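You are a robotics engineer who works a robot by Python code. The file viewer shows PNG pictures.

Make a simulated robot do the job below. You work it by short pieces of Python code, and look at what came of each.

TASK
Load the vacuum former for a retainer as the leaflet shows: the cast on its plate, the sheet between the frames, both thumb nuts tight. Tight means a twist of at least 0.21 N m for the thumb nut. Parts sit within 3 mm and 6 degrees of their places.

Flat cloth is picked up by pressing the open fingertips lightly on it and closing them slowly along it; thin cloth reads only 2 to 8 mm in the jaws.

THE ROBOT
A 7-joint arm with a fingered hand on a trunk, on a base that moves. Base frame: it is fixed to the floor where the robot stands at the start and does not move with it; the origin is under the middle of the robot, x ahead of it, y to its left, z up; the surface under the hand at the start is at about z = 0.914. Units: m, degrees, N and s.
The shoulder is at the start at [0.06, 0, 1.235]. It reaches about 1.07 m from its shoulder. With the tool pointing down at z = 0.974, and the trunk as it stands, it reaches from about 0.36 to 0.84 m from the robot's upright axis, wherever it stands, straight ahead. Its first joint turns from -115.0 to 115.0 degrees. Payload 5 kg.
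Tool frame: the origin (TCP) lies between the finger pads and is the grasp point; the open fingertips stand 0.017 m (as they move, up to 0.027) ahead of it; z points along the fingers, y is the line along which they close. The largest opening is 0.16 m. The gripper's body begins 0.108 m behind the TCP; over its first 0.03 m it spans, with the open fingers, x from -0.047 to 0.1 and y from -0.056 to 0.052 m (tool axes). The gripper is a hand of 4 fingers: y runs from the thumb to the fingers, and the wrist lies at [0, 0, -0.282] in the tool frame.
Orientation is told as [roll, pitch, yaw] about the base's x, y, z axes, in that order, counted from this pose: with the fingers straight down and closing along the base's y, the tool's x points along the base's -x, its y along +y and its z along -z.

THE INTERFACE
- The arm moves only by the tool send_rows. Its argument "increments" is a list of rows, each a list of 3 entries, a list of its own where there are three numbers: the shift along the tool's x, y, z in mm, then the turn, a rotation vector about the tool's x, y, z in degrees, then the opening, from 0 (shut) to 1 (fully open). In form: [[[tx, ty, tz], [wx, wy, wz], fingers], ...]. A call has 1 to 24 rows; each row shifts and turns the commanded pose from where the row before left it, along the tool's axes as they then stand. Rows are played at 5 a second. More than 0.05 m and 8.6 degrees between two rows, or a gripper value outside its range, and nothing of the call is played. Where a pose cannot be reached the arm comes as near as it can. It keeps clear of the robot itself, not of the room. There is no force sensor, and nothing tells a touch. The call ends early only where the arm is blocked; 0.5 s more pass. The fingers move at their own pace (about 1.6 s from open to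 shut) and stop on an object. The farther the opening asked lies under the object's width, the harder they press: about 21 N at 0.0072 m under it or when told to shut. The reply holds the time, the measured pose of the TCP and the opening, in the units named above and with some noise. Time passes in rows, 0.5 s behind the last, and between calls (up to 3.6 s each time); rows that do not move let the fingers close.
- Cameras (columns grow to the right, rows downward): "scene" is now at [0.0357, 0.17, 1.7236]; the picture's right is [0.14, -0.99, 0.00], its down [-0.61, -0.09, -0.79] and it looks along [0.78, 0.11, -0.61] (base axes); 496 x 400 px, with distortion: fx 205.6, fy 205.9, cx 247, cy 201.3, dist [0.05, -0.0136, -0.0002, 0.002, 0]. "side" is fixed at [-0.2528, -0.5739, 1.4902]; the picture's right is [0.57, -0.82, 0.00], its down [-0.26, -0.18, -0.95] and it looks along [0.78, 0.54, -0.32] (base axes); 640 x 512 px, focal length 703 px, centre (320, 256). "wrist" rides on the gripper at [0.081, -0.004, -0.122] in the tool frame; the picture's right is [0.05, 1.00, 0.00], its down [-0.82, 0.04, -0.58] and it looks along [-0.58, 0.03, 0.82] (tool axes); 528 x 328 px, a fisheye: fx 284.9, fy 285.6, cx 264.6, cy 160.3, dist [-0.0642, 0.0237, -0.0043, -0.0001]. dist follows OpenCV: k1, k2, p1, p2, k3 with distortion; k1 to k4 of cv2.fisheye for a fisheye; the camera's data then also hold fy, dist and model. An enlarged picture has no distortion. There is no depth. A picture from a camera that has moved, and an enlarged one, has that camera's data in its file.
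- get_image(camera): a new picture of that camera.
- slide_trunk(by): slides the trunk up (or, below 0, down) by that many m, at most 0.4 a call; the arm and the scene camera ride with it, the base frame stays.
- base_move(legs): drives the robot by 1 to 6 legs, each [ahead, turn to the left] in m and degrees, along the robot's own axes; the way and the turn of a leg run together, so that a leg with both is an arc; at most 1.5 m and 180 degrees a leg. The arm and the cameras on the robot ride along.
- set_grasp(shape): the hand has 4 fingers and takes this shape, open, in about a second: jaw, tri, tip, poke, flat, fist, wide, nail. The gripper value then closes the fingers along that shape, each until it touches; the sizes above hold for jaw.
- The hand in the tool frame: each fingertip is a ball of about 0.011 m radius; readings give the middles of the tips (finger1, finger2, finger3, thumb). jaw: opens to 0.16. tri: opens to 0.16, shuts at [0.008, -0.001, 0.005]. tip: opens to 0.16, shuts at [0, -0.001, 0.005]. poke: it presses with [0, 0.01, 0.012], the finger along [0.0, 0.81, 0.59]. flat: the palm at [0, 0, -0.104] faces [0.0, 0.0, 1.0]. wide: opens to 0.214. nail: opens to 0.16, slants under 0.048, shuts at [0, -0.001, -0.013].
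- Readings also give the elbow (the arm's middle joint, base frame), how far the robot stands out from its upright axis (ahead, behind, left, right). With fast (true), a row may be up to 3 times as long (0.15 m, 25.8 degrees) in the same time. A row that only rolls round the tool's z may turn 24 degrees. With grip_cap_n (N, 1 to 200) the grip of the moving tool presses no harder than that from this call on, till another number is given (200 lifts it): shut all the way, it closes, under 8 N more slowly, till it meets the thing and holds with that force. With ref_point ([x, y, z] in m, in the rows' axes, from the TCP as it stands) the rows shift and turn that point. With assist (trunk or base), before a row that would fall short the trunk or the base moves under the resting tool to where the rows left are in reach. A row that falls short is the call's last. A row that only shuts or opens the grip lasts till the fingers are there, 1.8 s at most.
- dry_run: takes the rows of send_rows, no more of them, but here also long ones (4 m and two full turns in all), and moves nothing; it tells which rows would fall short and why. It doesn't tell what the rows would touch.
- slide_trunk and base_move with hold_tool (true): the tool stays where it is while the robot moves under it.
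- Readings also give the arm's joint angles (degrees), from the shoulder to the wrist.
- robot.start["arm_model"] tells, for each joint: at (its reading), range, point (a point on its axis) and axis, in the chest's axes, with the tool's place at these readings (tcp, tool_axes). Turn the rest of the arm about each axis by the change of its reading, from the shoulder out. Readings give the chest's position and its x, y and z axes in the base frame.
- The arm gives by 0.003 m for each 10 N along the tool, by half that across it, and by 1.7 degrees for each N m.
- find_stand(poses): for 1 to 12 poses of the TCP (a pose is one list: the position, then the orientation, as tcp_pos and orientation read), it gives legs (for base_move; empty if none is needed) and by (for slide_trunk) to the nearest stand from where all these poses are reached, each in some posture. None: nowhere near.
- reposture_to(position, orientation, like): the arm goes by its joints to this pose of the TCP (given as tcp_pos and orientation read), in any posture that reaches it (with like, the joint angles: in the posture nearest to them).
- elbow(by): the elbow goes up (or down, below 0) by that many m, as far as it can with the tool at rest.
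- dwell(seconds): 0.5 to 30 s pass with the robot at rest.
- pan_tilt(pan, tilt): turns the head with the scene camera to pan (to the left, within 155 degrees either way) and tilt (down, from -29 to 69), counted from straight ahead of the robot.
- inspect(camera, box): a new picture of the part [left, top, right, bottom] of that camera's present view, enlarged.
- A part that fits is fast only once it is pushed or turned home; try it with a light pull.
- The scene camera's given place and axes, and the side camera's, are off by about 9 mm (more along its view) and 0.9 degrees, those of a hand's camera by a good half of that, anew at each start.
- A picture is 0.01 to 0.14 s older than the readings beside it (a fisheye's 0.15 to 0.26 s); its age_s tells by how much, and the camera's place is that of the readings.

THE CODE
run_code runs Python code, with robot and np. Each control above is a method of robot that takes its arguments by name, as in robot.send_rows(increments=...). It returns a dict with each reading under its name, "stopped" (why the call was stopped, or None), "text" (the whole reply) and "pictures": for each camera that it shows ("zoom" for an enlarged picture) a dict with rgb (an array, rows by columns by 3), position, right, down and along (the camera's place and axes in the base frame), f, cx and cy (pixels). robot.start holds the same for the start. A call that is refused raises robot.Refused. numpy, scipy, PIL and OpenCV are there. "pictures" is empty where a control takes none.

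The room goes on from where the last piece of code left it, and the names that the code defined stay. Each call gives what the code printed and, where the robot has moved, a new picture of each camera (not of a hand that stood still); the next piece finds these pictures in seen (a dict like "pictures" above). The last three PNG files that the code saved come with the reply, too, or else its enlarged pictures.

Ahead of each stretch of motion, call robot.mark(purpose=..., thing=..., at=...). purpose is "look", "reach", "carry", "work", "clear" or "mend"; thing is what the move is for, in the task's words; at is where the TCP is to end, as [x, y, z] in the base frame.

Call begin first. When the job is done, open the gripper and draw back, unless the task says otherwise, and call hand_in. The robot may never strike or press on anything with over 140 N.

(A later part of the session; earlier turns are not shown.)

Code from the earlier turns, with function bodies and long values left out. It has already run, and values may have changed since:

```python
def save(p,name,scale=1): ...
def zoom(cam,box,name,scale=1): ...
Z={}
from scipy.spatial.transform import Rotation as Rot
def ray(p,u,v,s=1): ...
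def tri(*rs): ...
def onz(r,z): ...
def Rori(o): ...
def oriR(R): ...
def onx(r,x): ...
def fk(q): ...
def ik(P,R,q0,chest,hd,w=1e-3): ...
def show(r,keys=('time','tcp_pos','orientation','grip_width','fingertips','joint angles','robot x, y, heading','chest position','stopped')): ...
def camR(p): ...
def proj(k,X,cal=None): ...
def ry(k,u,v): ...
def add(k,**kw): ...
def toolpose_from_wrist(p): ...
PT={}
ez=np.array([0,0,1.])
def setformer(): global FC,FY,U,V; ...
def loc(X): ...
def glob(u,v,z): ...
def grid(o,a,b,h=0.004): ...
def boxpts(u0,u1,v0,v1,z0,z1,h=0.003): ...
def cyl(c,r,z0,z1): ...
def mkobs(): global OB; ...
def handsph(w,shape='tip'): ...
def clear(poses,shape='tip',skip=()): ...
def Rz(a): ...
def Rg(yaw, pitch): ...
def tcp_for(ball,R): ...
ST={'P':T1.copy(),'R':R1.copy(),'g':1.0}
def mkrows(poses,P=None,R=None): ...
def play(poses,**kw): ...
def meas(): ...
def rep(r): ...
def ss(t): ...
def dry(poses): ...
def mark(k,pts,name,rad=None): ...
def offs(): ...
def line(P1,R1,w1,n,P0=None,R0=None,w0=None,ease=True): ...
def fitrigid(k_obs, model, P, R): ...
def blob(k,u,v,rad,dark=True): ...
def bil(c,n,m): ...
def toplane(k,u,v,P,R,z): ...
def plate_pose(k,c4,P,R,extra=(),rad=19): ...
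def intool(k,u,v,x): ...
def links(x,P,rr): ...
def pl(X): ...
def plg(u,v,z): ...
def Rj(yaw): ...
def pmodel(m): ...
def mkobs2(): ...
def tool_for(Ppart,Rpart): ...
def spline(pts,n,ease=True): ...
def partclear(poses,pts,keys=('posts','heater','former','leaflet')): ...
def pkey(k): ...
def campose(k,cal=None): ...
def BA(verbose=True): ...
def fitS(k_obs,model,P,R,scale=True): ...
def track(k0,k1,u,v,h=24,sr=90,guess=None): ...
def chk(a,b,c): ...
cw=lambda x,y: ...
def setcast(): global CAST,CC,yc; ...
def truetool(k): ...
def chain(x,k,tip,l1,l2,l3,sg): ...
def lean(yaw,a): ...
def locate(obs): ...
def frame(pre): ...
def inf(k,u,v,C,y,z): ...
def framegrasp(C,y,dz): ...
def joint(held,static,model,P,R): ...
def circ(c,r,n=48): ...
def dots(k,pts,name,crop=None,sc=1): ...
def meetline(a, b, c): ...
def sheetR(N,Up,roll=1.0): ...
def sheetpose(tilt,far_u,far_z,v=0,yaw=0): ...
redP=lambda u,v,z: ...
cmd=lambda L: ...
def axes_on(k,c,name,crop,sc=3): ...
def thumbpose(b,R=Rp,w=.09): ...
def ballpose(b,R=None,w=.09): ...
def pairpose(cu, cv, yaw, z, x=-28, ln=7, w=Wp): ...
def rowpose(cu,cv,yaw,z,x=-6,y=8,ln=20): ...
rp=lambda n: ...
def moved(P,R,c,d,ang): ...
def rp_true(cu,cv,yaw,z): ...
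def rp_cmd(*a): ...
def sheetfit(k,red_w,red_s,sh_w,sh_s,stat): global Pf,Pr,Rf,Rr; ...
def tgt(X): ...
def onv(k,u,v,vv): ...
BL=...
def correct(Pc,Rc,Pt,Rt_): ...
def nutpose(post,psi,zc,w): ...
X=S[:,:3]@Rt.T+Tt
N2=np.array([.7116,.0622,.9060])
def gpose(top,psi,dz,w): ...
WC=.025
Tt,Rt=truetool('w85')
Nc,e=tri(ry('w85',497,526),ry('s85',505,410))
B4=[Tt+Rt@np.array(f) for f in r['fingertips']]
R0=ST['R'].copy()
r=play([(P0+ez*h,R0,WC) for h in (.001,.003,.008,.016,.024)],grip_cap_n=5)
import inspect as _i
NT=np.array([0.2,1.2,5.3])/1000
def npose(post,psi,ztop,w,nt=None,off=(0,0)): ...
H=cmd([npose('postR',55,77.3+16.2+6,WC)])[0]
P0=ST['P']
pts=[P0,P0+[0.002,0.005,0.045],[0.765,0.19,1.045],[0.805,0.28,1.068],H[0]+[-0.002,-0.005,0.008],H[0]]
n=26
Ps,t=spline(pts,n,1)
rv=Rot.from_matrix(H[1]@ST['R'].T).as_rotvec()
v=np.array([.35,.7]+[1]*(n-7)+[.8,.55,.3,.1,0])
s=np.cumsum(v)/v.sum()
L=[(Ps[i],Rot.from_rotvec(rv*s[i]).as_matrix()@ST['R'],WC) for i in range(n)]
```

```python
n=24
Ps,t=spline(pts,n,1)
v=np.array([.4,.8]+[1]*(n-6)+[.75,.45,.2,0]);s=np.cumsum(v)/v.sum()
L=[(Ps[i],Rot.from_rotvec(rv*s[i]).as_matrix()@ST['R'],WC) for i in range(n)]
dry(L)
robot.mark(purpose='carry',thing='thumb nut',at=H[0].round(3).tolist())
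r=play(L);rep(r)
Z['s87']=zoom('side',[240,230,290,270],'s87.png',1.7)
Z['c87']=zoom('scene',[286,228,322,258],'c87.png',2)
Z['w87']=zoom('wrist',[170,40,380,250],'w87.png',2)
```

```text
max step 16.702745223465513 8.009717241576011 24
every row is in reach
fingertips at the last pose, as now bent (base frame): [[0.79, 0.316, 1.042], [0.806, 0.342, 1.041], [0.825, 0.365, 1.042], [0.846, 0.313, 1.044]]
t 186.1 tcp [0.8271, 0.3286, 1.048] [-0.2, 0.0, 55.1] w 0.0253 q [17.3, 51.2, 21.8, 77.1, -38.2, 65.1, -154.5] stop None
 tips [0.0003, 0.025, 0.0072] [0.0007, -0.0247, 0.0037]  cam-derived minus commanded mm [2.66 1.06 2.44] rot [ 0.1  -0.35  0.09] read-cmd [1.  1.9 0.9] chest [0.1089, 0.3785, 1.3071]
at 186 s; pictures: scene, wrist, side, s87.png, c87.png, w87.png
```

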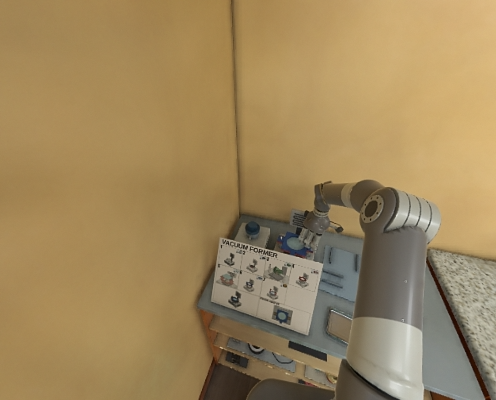

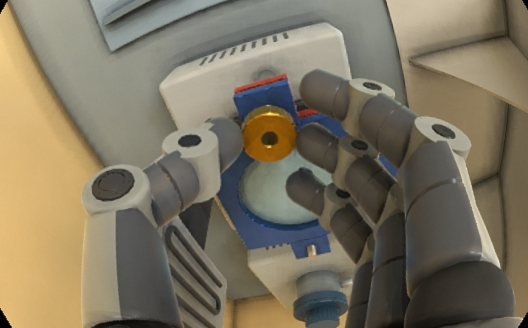

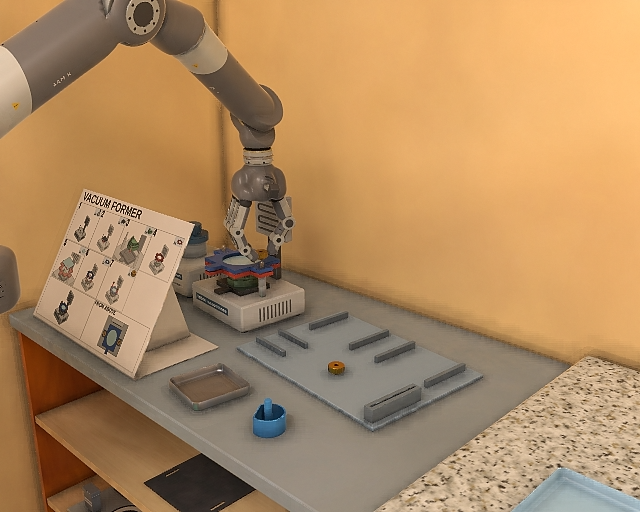

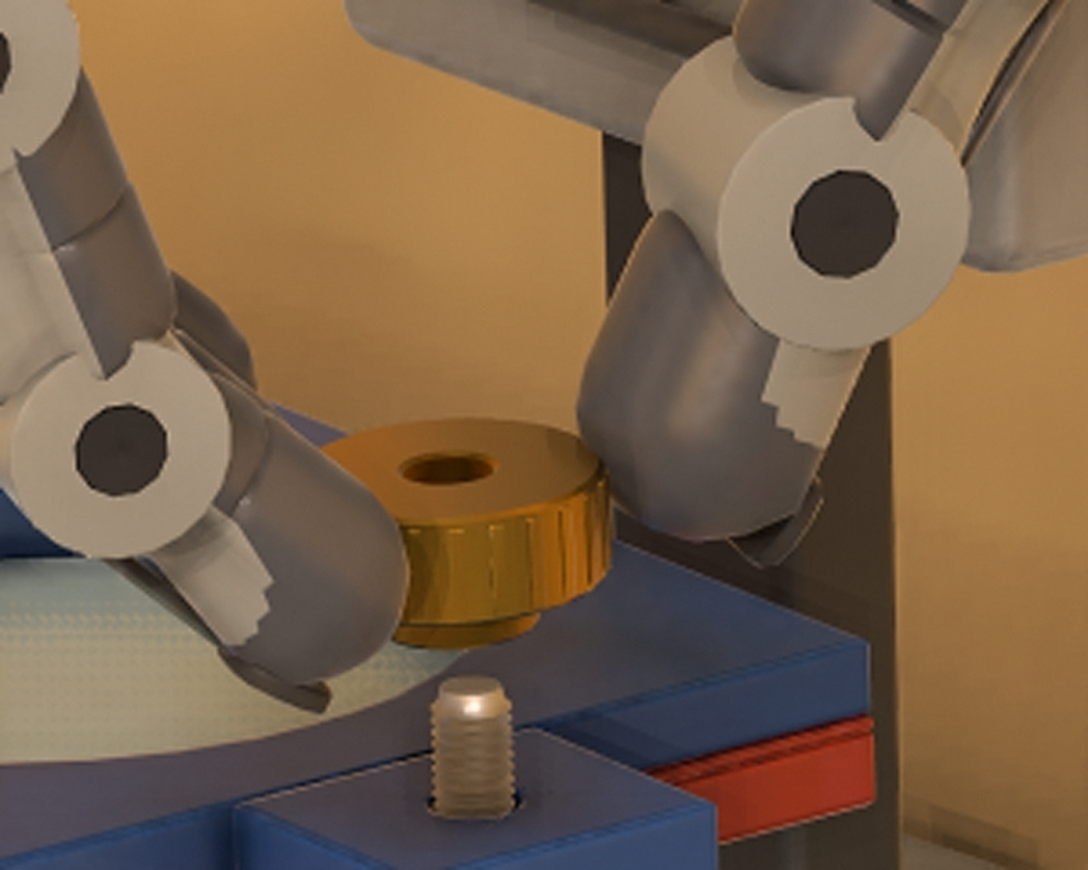

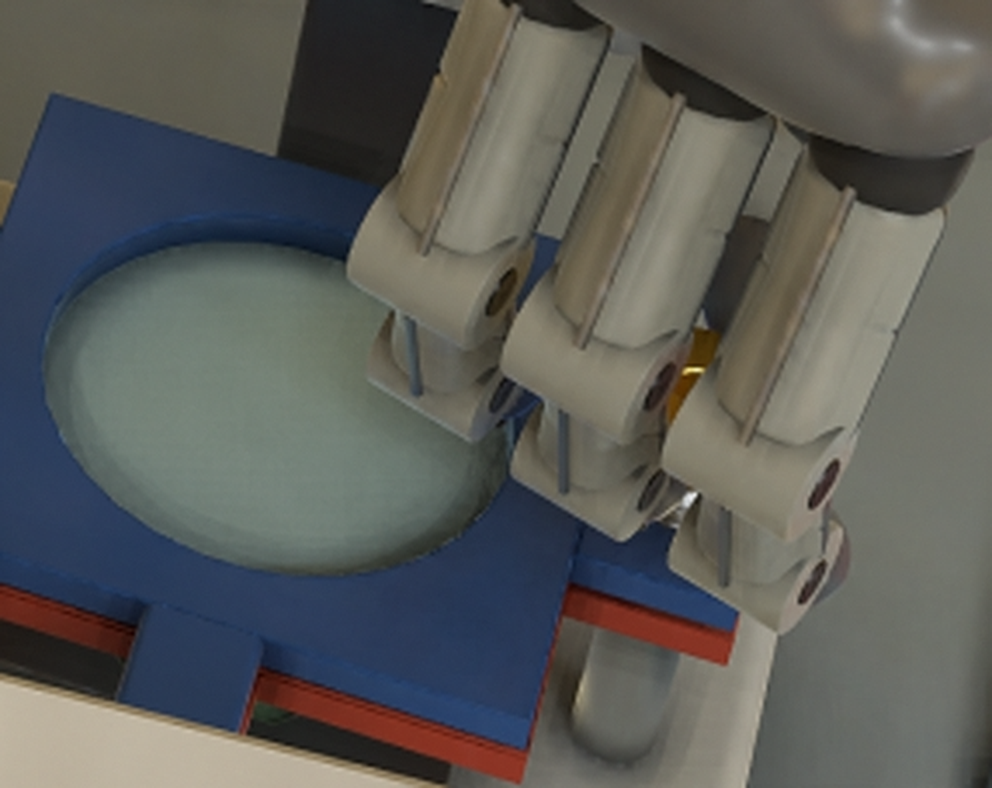

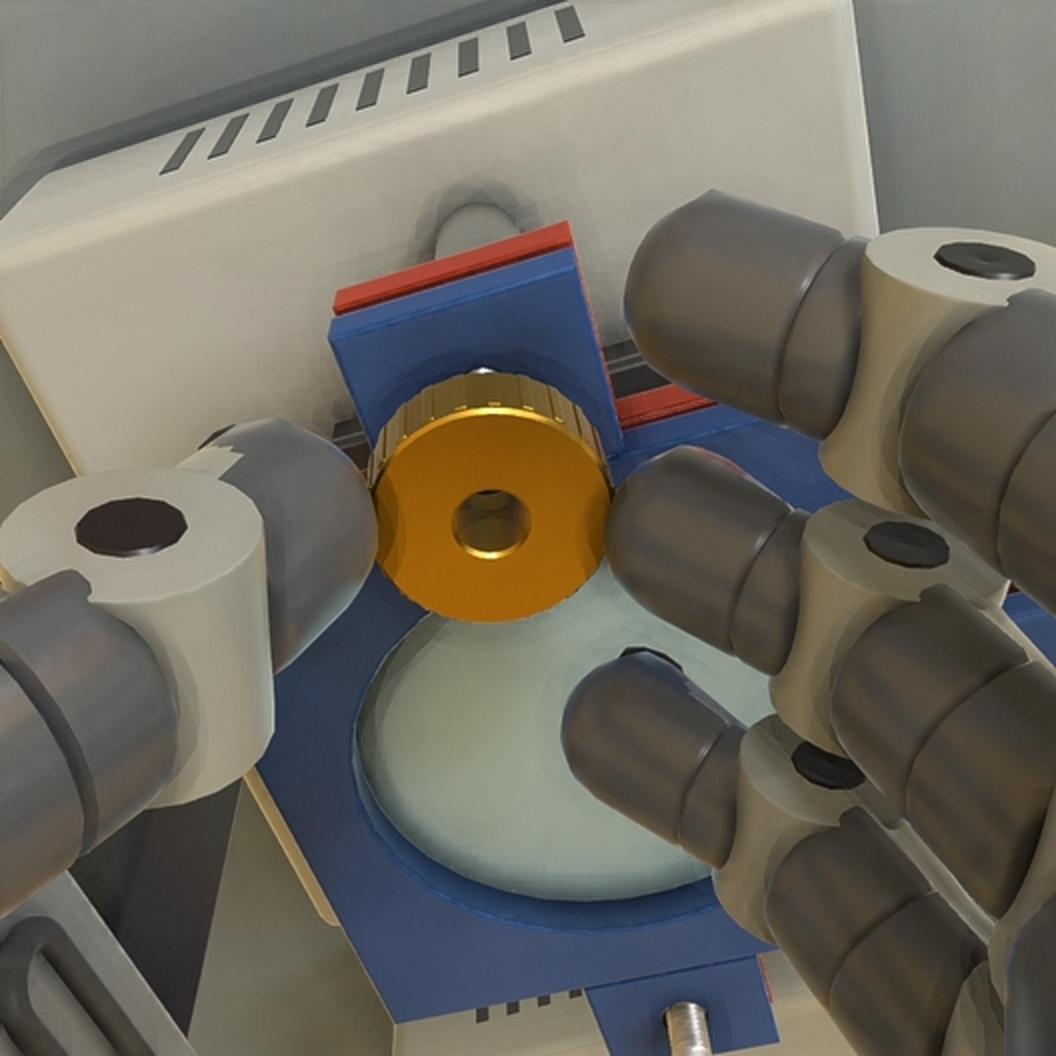

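```python
Z['w88']=zoom('wrist',[170,40,380,250],'w88.png',2)
Z['s88']=zoom('side',[240,230,290,270],'s88.png',1.7)
print({k:v.round(4) for k,v in PT.items()})
print('post side',proj('s88',PT['postR']),'post wrist',proj('w88',PT['postR']),proj('w88',PT['postL']))
for nm,u,v in [('earA',0,0)]: pass
print(BL if not callable(BL) else 'fn')
```

```text
{'baseR': array([0.8264, 0.3279, 0.9436]), 'bluFL': array([ 0.8945, -0.0106,  0.9118]), 'bluFR': array([ 0.8636, -0.1239,  0.9118]), 'bluHL': array([0.842 , 0.0197, 0.912 ]), 'bluHR': array([ 0.8032, -0.1232,  0.9121]), 'bluNR': array([ 0.7507, -0.0925,  0.9118]), 'coil': array([0.9276, 0.4181, 1.1286]), 'hFL': array([0.8639, 0.4098, 0.9443]), 'hFM': array([0.8599, 0.3954, 0.9443]), 'hFR': array([0.8562, 0.3808, 0.9443]), 'hMM': array([0.8455, 0.3993, 0.9443]), 'nut1': array([0.741 , 0.1329, 0.9061]), 'nut2': array([0.7114, 0.0623, 0.906 ]), 'pinL': array([0.8796, 0.4269, 0.9507]), 'pinR': array([0.8614, 0.3575, 0.9503]), 'plFL': array([0.798 , 0.2498, 0.9134]), 'plFR': array([0.7736, 0.1596, 0.9135]), 'plNL': array([0.7231, 0.2703, 0.9135]), 'plNR': array([0.6987, 0.1797, 0.9136]), 'postL': array([0.8647, 0.4703, 1.0215]), 'postR': array([0.8262, 0.3277, 1.0216]), 'redFL': array([0.9463, 0.1784, 0.9132]), 'redFR': array([0.9152, 0.065 , 0.9132]), 'redHL': array([0.8936, 0.2087, 0.9121]), 'redHR': array([0.8548, 0.0659, 0.9121]), 'redNL': array([0.8329, 0.2093, 0.9132]), 'redNR': array([0.8021, 0.0955, 0.9131]), 'shL': array([0.8647, 0.4705, 0.9918]), 'shR': array([0.8261, 0.3277, 0.9919]), 'sheetFT': array([ 0.706 , -0.0963,  0.9895]), 'sheetNT': array([ 0.6097, -0.0698,  0.9899]), 'heatBR': array([0.9081, 0.3262, 1.0431]), 'heatTL': array([0.9351, 0.4323, 1.1421]), 'heatTR': array([0.9073, 0.326 , 1.1406]), 'leafBR': array([0.4894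, 0.3545, 0.8888]), 'leafTL': array([0.7064, 0.7363, 1.1482]), 'leafTR': array([0.6361, 0.3281, 1.1484]), 'leafbackR': array([0.6767, 0.3208, 0.8879]), 'cBL': array([0.6986, 0.0256, 0.9043]), 'cBR': array([ 0.7018, -0.0425,  0.9043]), 'cFL': array([0.6407, 0.0023, 0.9048]), 'cFLb': array([0.6405, 0.0021, 0.8909]), 'cFR': array([ 0.642 , -0.0235,  0.9049]), 'cFRb': array([ 0.6419, -0.024 ,  0.8909]), 'cML': array([0.6559, 0.019 , 0.9048]), 'cMLb': array([0.656 , 0.0189, 0.8907]), 'cMR': array([ 0.6587, -0.0387,  0.9047]), 'cWL': array([0.6823, 0.0271, 0.9048]), 'baseL': array([0.8643, 0.4708, 0.9437]), 'holdFL': array([ 0.7143, -0.0919,  0.9142]), 'holdFLb': array([ 0.7147, -0.0929,  0.8897]), 'holdNL': array([ 0.6046, -0.062 ,  0.9144]), 'holdNLb': array([ 0.6048, -0.0617,  0.8905]), 'slotF': array([ 0.7054, -0.0992,  0.9141]), 'slotN': array([ 0.6088, -0.0725,  0.9142]), 'bluNL': array([0.7815, 0.0208, 0.9111])}
post side [470.0791 685.8919] post wrist [495.8739 428.5185] [ 705.453  1068.7954]
{'HL': (0, 73.95, 0), 'HR': (0, -73.95, 0), 'NL': (-58.75, 58.75, 0), 'NR': (-58.75, -58.75, 0), 'FL': (58.75, 58.75, 0), 'FR': (58.75, -58.75, 0), 'eLN': (-18, 88.5, 0), 'eLF': (18, 88.5, 0), 'eRN': (-18, -88.5, 0), 'eRF': (18, -88.5, 0)}
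at 186 s; pictures: w88.png, s88.png
```

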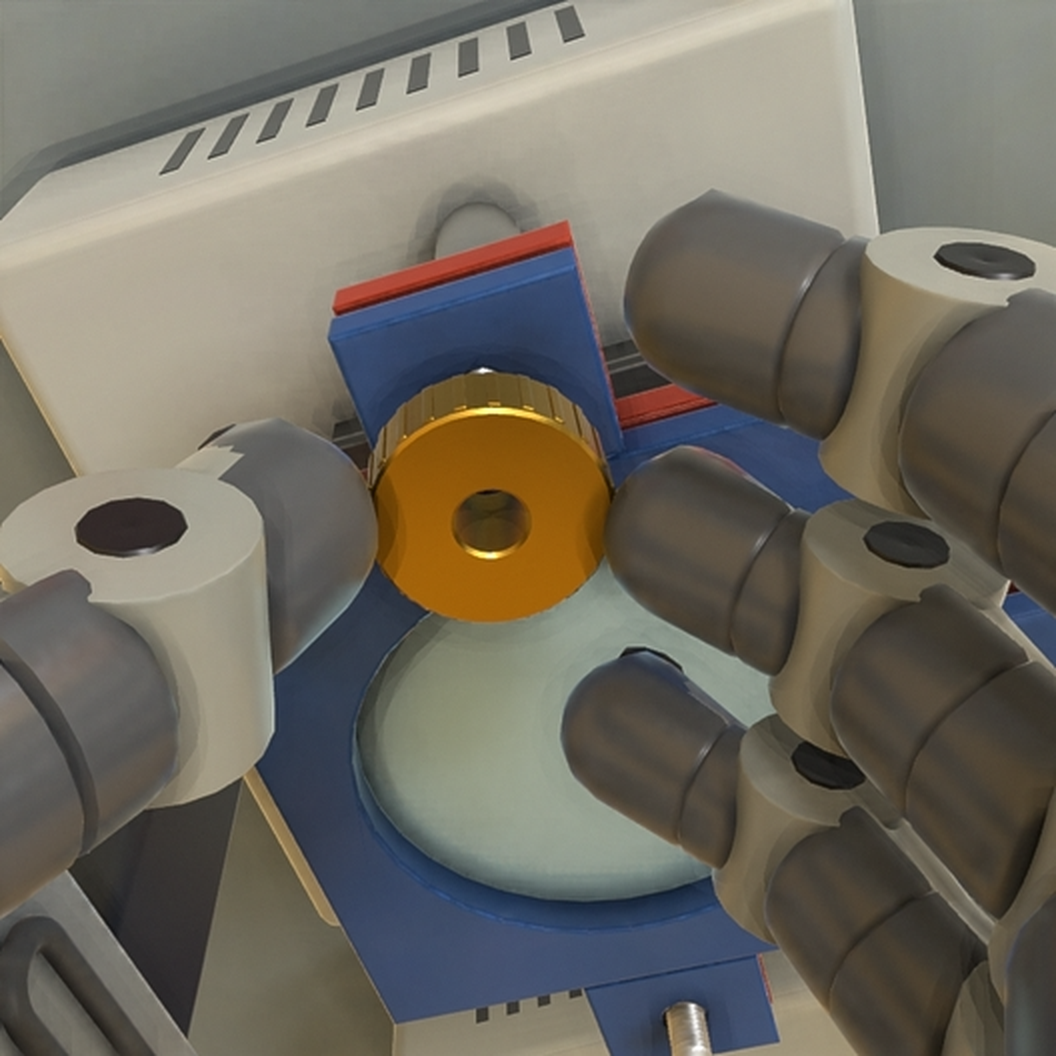

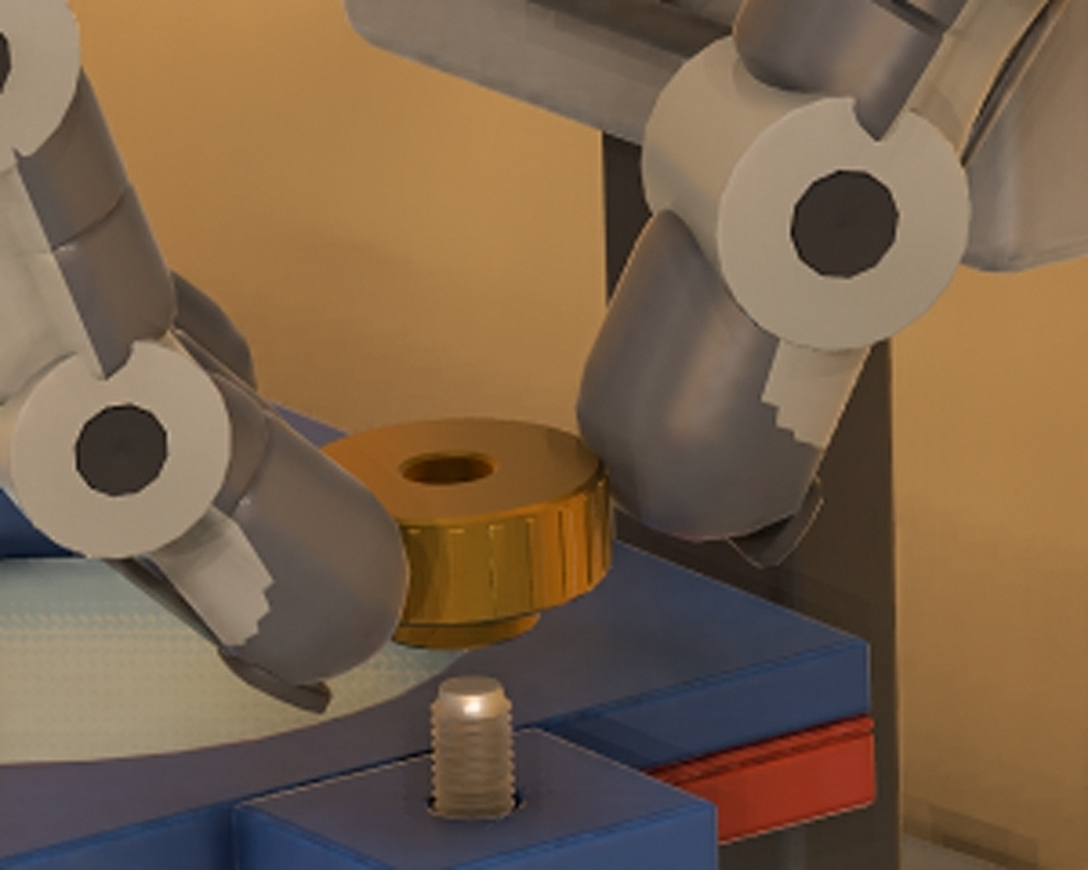

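```python
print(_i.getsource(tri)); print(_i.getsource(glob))
print(proj('s88',glob(18,-88.5,65.3)),proj('s88',glob(18,-58.75,65.3)),proj('s88',glob(-18,-58.75,65.3)),proj('s88',glob(58.75,-58.75,65.3)),proj('s88',glob(0,-73.9,65.3)))
locate([('w88',glob(18,-88.5,65.3),331,338),('w88',glob(-18,-88.5,65.3),577,267),('w88',glob(0,73.9,65.3),686,1019),('w88',glob(-18,-58.75,65.3),622,451)])
Pt,Rt=truetool('w88');print('tool',loc(Pt),oriR(Rt),(Pt-ST['P'])*1000)
X=tri([('s88',449,468),('w88',491,524)])
print(X)
mark('w88',[glob(0,-73.9,z) for z in (0,47.5,65.3,77.3,99)]+[glob(58.75,58.75,65.3),glob(18,58.75,65.3),glob(18,88.5,65.3),glob(-18,58.75,65.3)],'m.png')
```

```text
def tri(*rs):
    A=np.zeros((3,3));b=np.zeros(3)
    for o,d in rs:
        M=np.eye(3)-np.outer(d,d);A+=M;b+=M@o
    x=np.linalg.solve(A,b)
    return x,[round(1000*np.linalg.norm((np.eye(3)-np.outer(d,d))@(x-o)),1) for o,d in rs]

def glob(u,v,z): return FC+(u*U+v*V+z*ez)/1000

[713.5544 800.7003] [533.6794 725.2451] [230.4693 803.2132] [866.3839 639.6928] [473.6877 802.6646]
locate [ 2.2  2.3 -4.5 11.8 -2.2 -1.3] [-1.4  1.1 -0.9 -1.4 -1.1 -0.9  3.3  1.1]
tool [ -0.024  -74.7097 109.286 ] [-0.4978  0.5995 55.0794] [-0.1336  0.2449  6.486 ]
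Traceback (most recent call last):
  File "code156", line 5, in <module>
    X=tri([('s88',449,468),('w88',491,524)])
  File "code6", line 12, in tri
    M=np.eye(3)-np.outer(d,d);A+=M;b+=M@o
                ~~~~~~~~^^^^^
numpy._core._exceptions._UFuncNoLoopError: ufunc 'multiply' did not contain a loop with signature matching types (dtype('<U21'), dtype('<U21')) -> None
at 186 s; pictures: none, as the robot has not moved
```

```python
X,e=tri(ry('s88',449,468),ry('w88',491,524));print(loc(X),e,Rt.T@(X-Pt)*1000)
mark('w88',[glob(0,-73.9,z) for z in (0,47.5,65.3,77.3,99)]+[glob(58.75,58.75,65.3),glob(18,58.75,65.3),glob(18,88.5,65.3),glob(-18,58.75,65.3),glob(18,-58.75,65.3)],'m.png')
Z['w89']=zoom('wrist',[150,0,400,300],'w89.png',2)
```

```text
[ -0.3053 -71.7697  98.8628] [np.float64(0.1), np.float64(0.1)] [-2.7797  1.3509 10.3834]
at 186 s; pictures: m.png, w89.png
```

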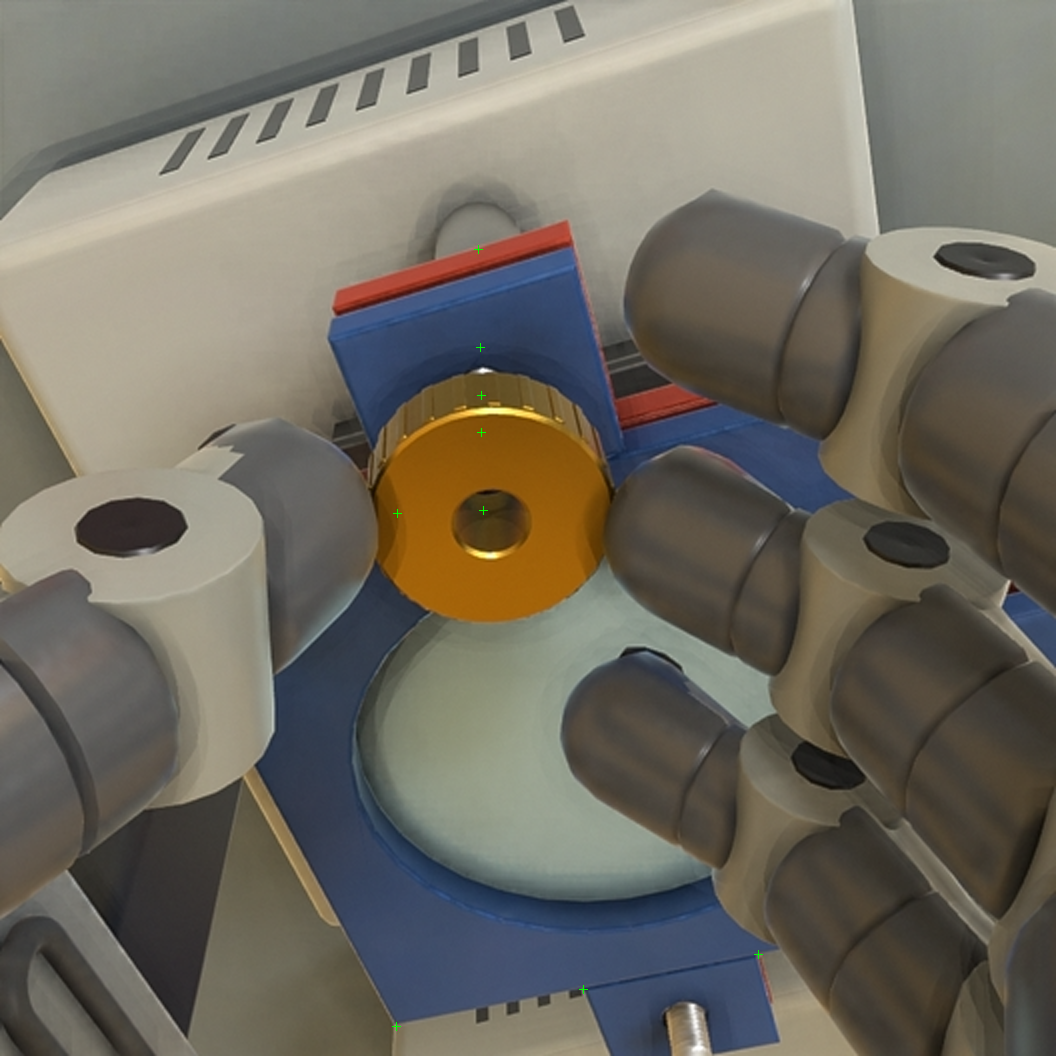

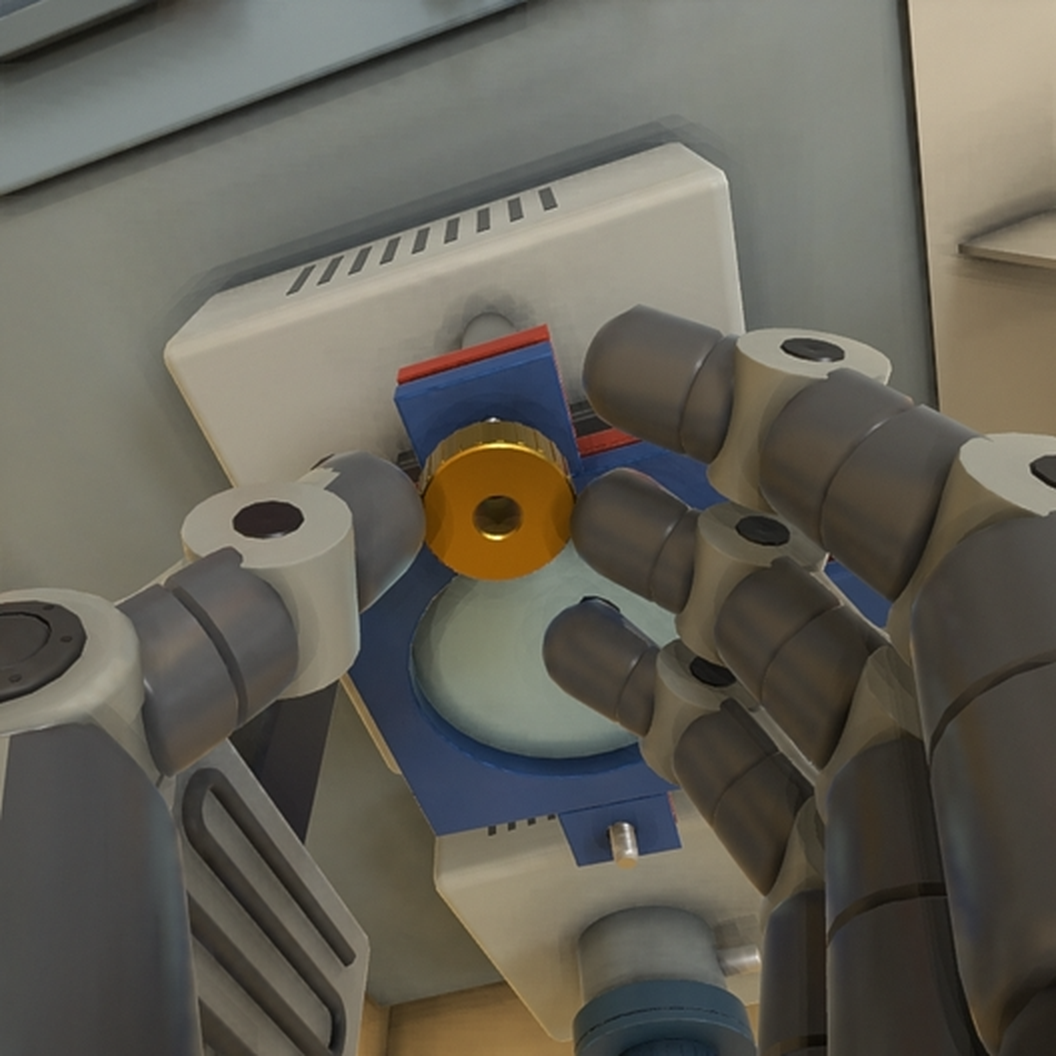

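```python
P0=ST['P'].copy();R0=ST['R'].copy()
d=(0.3*U-2.1*V)/1000
L=[(P0+d*a-ez*z/1000,R0,WC) for a,z in [(.6,1),(1,2.5),(1,4),(1,5.5),(1,7),(1,8.2),(1,9)]]
robot.mark(purpose='carry',thing='thumb nut',at=L[-1][0].round(3).tolist())
r=play(L);rep(r)
Z['s90']=zoom('side',[240,230,290,270],'s90.png',1.7)
Z['w90']=zoom('wrist',[170,40,380,250],'w90.png',2)
```

```text
t 187.7 tcp [0.8264, 0.3258, 1.0396] [-0.1, -0.1, 55.0] w 0.0254 q [17.5, 51.8, 21.6, 77.2, -38.2, 64.1, -154.2] stop None
 tips [0.0003, 0.025, 0.0072] [0.0007, -0.0247, 0.0037]  cam-derived minus commanded mm [2.11 0.55 1.5 ] rot [ 0.13 -0.25  0.01] read-cmd [0.6 1.2 1.5] chest [0.1086, 0.3784, 1.307]
at 188 s; pictures: scene, wrist, side, s90.png, w90.png
```

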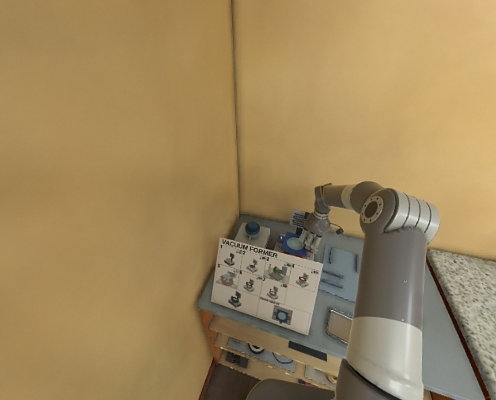

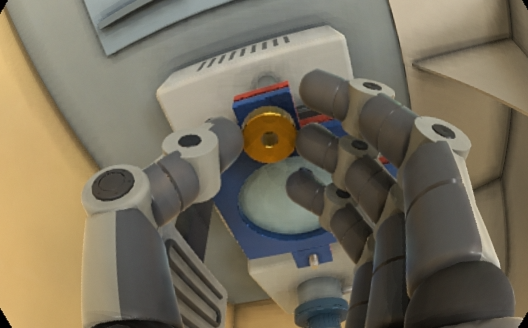

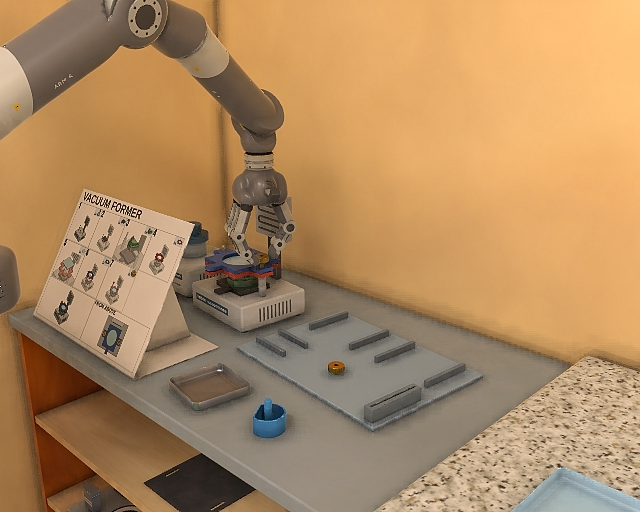

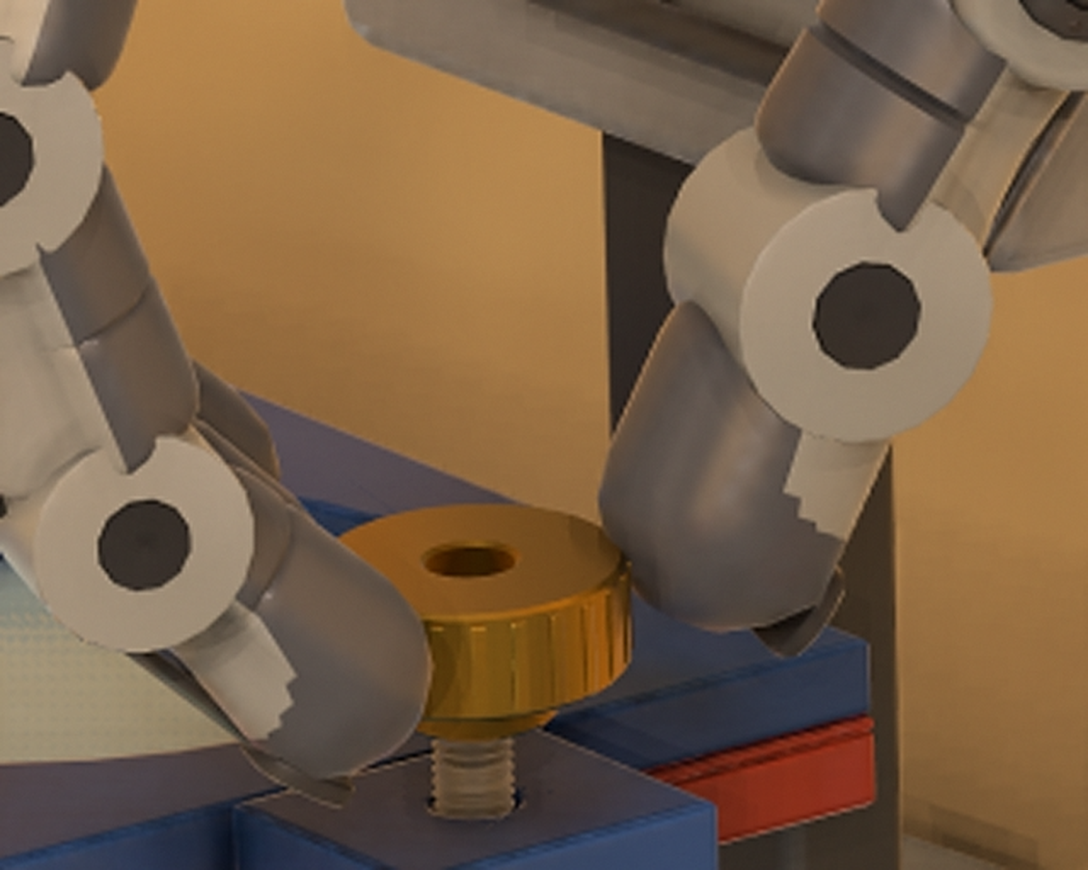

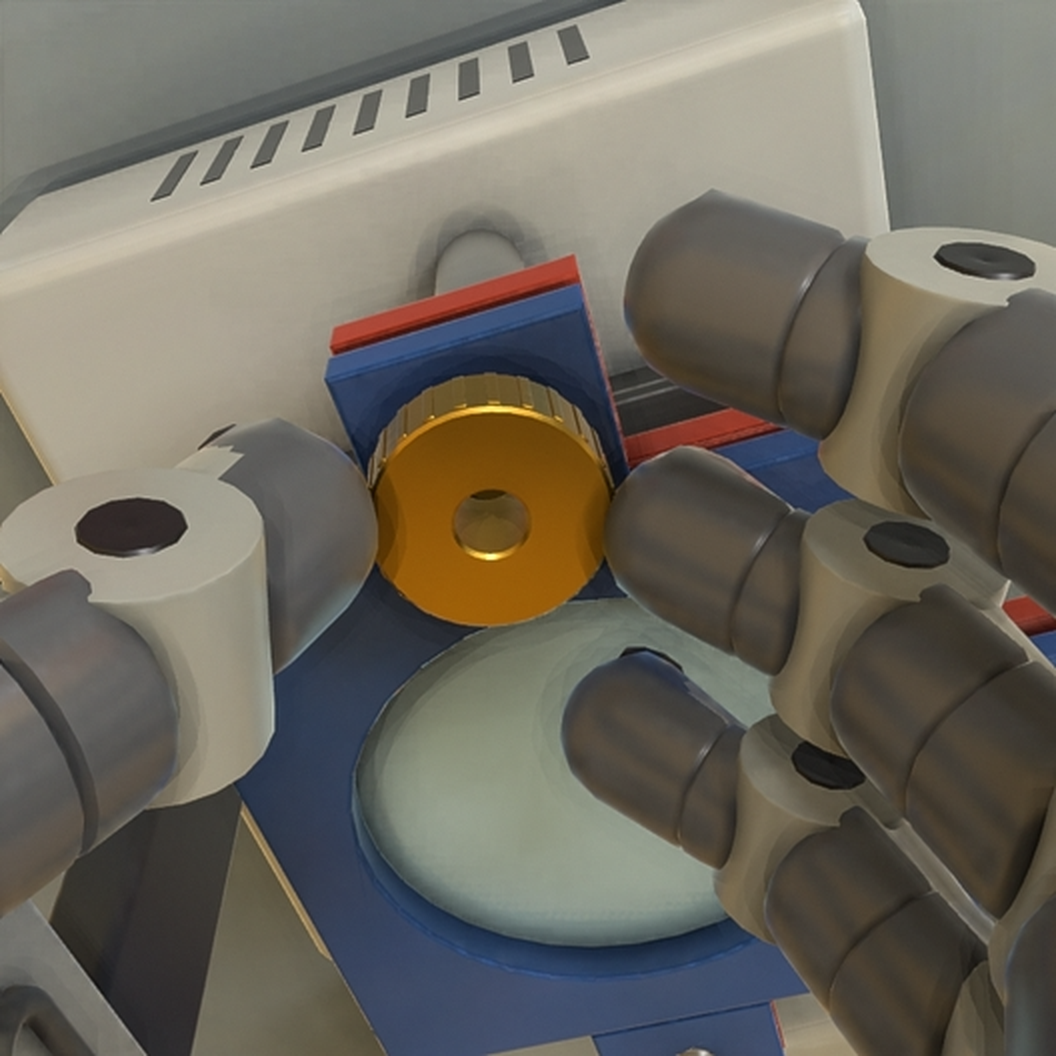

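```python
P0=ST['P'].copy()
L=[(P0-ez*z/1000,R0,WC) for z in (1.2,2.6,3.8,4.5)]
robot.mark(purpose='carry',thing='thumb nut',at=L[-1][0].round(3).tolist())
r=play(L);rep(r)
Z['s91']=zoom('side',[240,230,290,270],'s91.png',1.7)
Z['w91']=zoom('wrist',[170,40,380,250],'w91.png',2)
```

```text
t 189.0 tcp [0.8269, 0.3263, 1.0348] [-0.2, -0.1, 55.0] w 0.0245 q [17.3, 52.3, 21.5, 77.2, -38.2, 63.6, -153.9] stop None
 tips [0.0003, 0.025, 0.0072] [0.0007, -0.0247, 0.0037]  cam-derived minus commanded mm [1.6  2.03 2.21] rot [ 0.18 -0.32 -0.03] read-cmd [1.1 1.7 1.2] chest [0.1084, 0.3783, 1.3071]
at 189 s; pictures: scene, wrist, side, s91.png, w91.png
```

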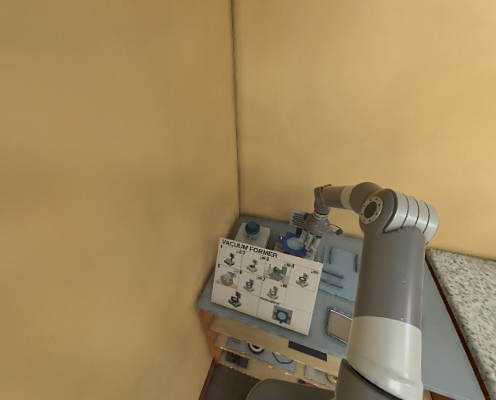

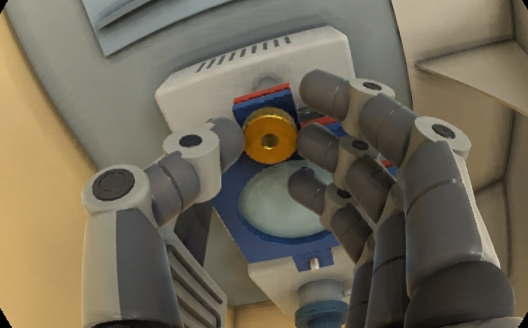

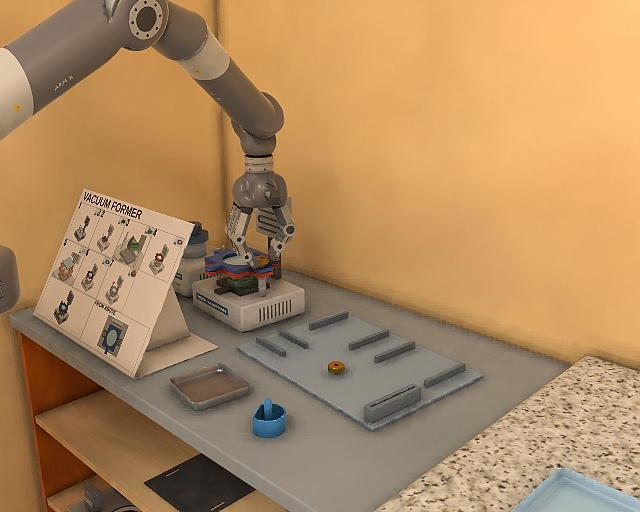

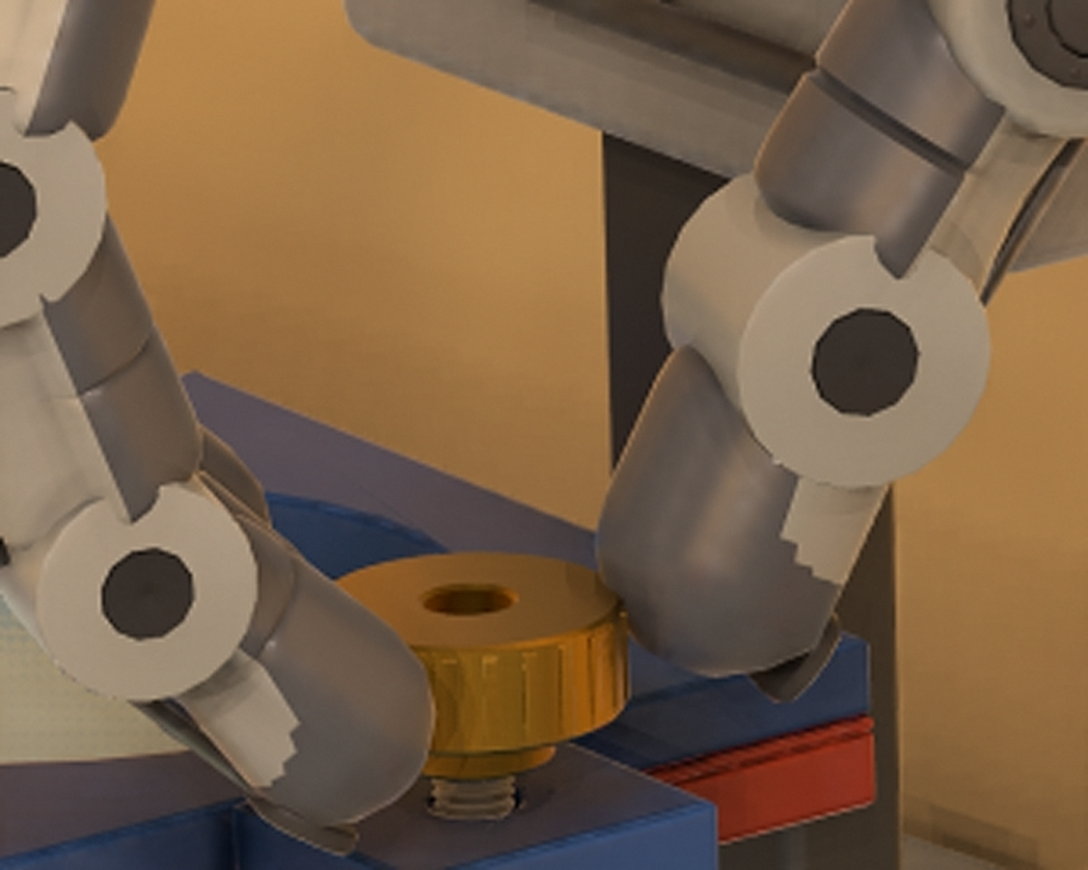

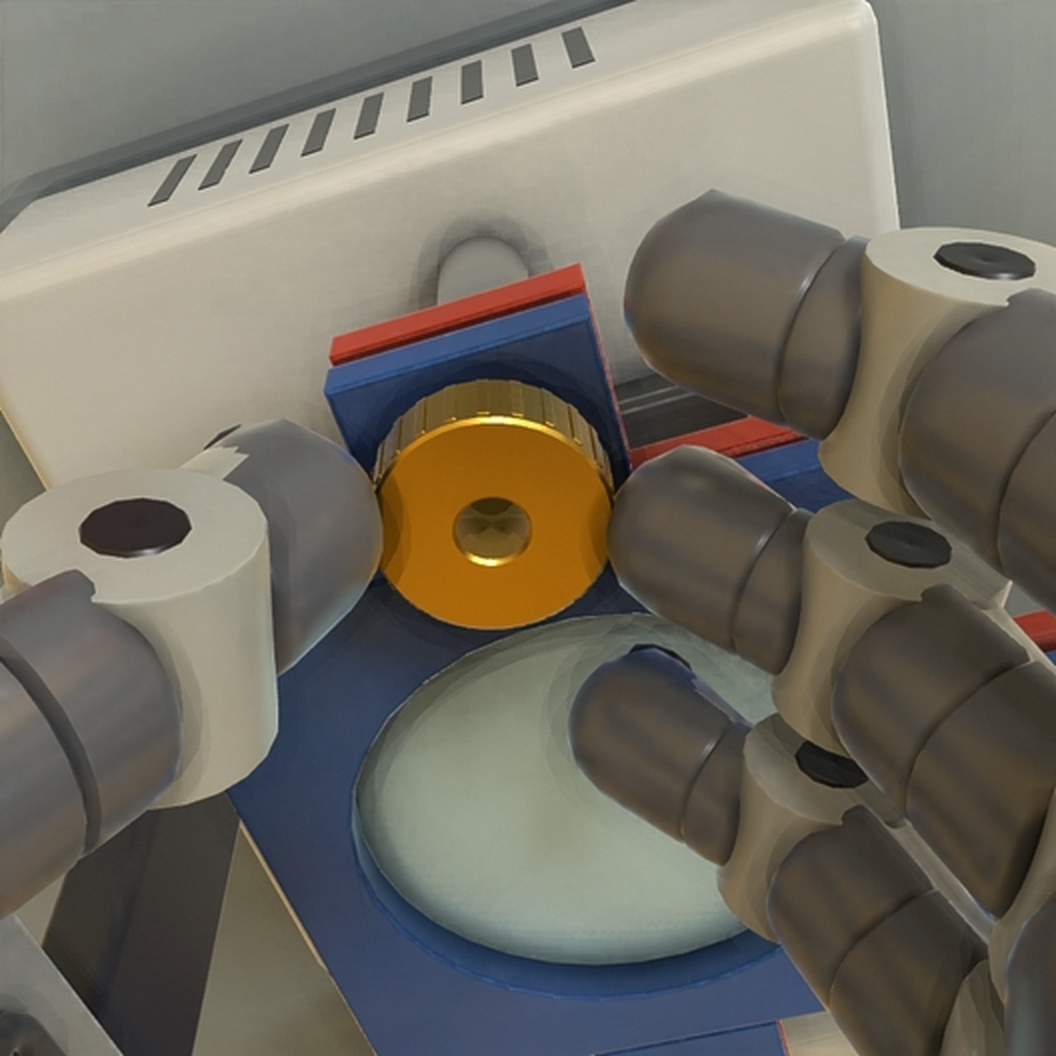

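```python
def roll(angs,ws,P=None,R=None):
    P=ST['P'] if P is None else P;R=ST['R'] if R is None else R;out=[]
    for a,w in zip(angs,ws):
        R=R@Rot.from_euler('z',a,degrees=True).as_matrix();out.append((P.copy(),R,w))
    return out
L=roll([12,20,22,20,11],[WC]*5)
print(mkrows(L),oriR(L[-1][1]),clear(L,'jaw',skip=('sheet',)))
robot.mark(purpose='work',thing='thumb nut',at=L[-1][0].round(3).tolist())
r=play(L);rep(r)
Z['s92']=zoom('side',[240,230,290,270],'s92.png',1.7)
Z['c92']=zoom('scene',[286,228,322,258],'c92.png',2)
Z['w92']=zoom('wrist',[170,40,380,250],'w92.png',2)
```

```text
[[[0.0, 0.0, 0.0], [-0.0, -0.0, 12.0], 0.15625], [[0.0, 0.0, 0.0], [-0.0, -0.0, 20.0], 0.15625], [[0.0, 0.0, 0.0], [0.0, -0.0, 22.0], 0.15625], [[0.0, 0.0, 0.0], [-0.0, -0.0, 20.0], 0.15625], [[0.0, 0.0, 0.0], [-0.0, -0.0, 11.0], 0.15625]] [ -0.2242  -0.0717 -29.9999] {'leaflet': (np.float64(82.9), 3, (86, -4, -128)), 'heater': (np.float64(14.2), 4, (-30, 52, -54)), 'posts': (np.float64(5.6), 2, (0, 22, 6)), 'former': (np.float64(72.2), 4, (30, 22, 6)), 'red': (np.float64(6.9), 4, (30, 22, 6))}
t 190.5 tcp [0.8253, 0.3243, 1.036] [0.0, -0.2, -30.0] w 0.025 q [7.2, 50.5, 4.9, 77.1, -21.4, 61.6, -78.3] stop None
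 tips [0.0001, 0.0261, 0.0065] [-0.0001, -0.0243, 0.0045]  cam-derived minus commanded mm [ 0.23 -0.35  2.76] rot [ 0.03 -0.02  0.08] read-cmd [-0.5 -0.3  2.4] chest [0.1086, 0.3786, 1.307]
at 190 s; pictures: scene, wrist, side, s92.png, c92.png, w92.png
```

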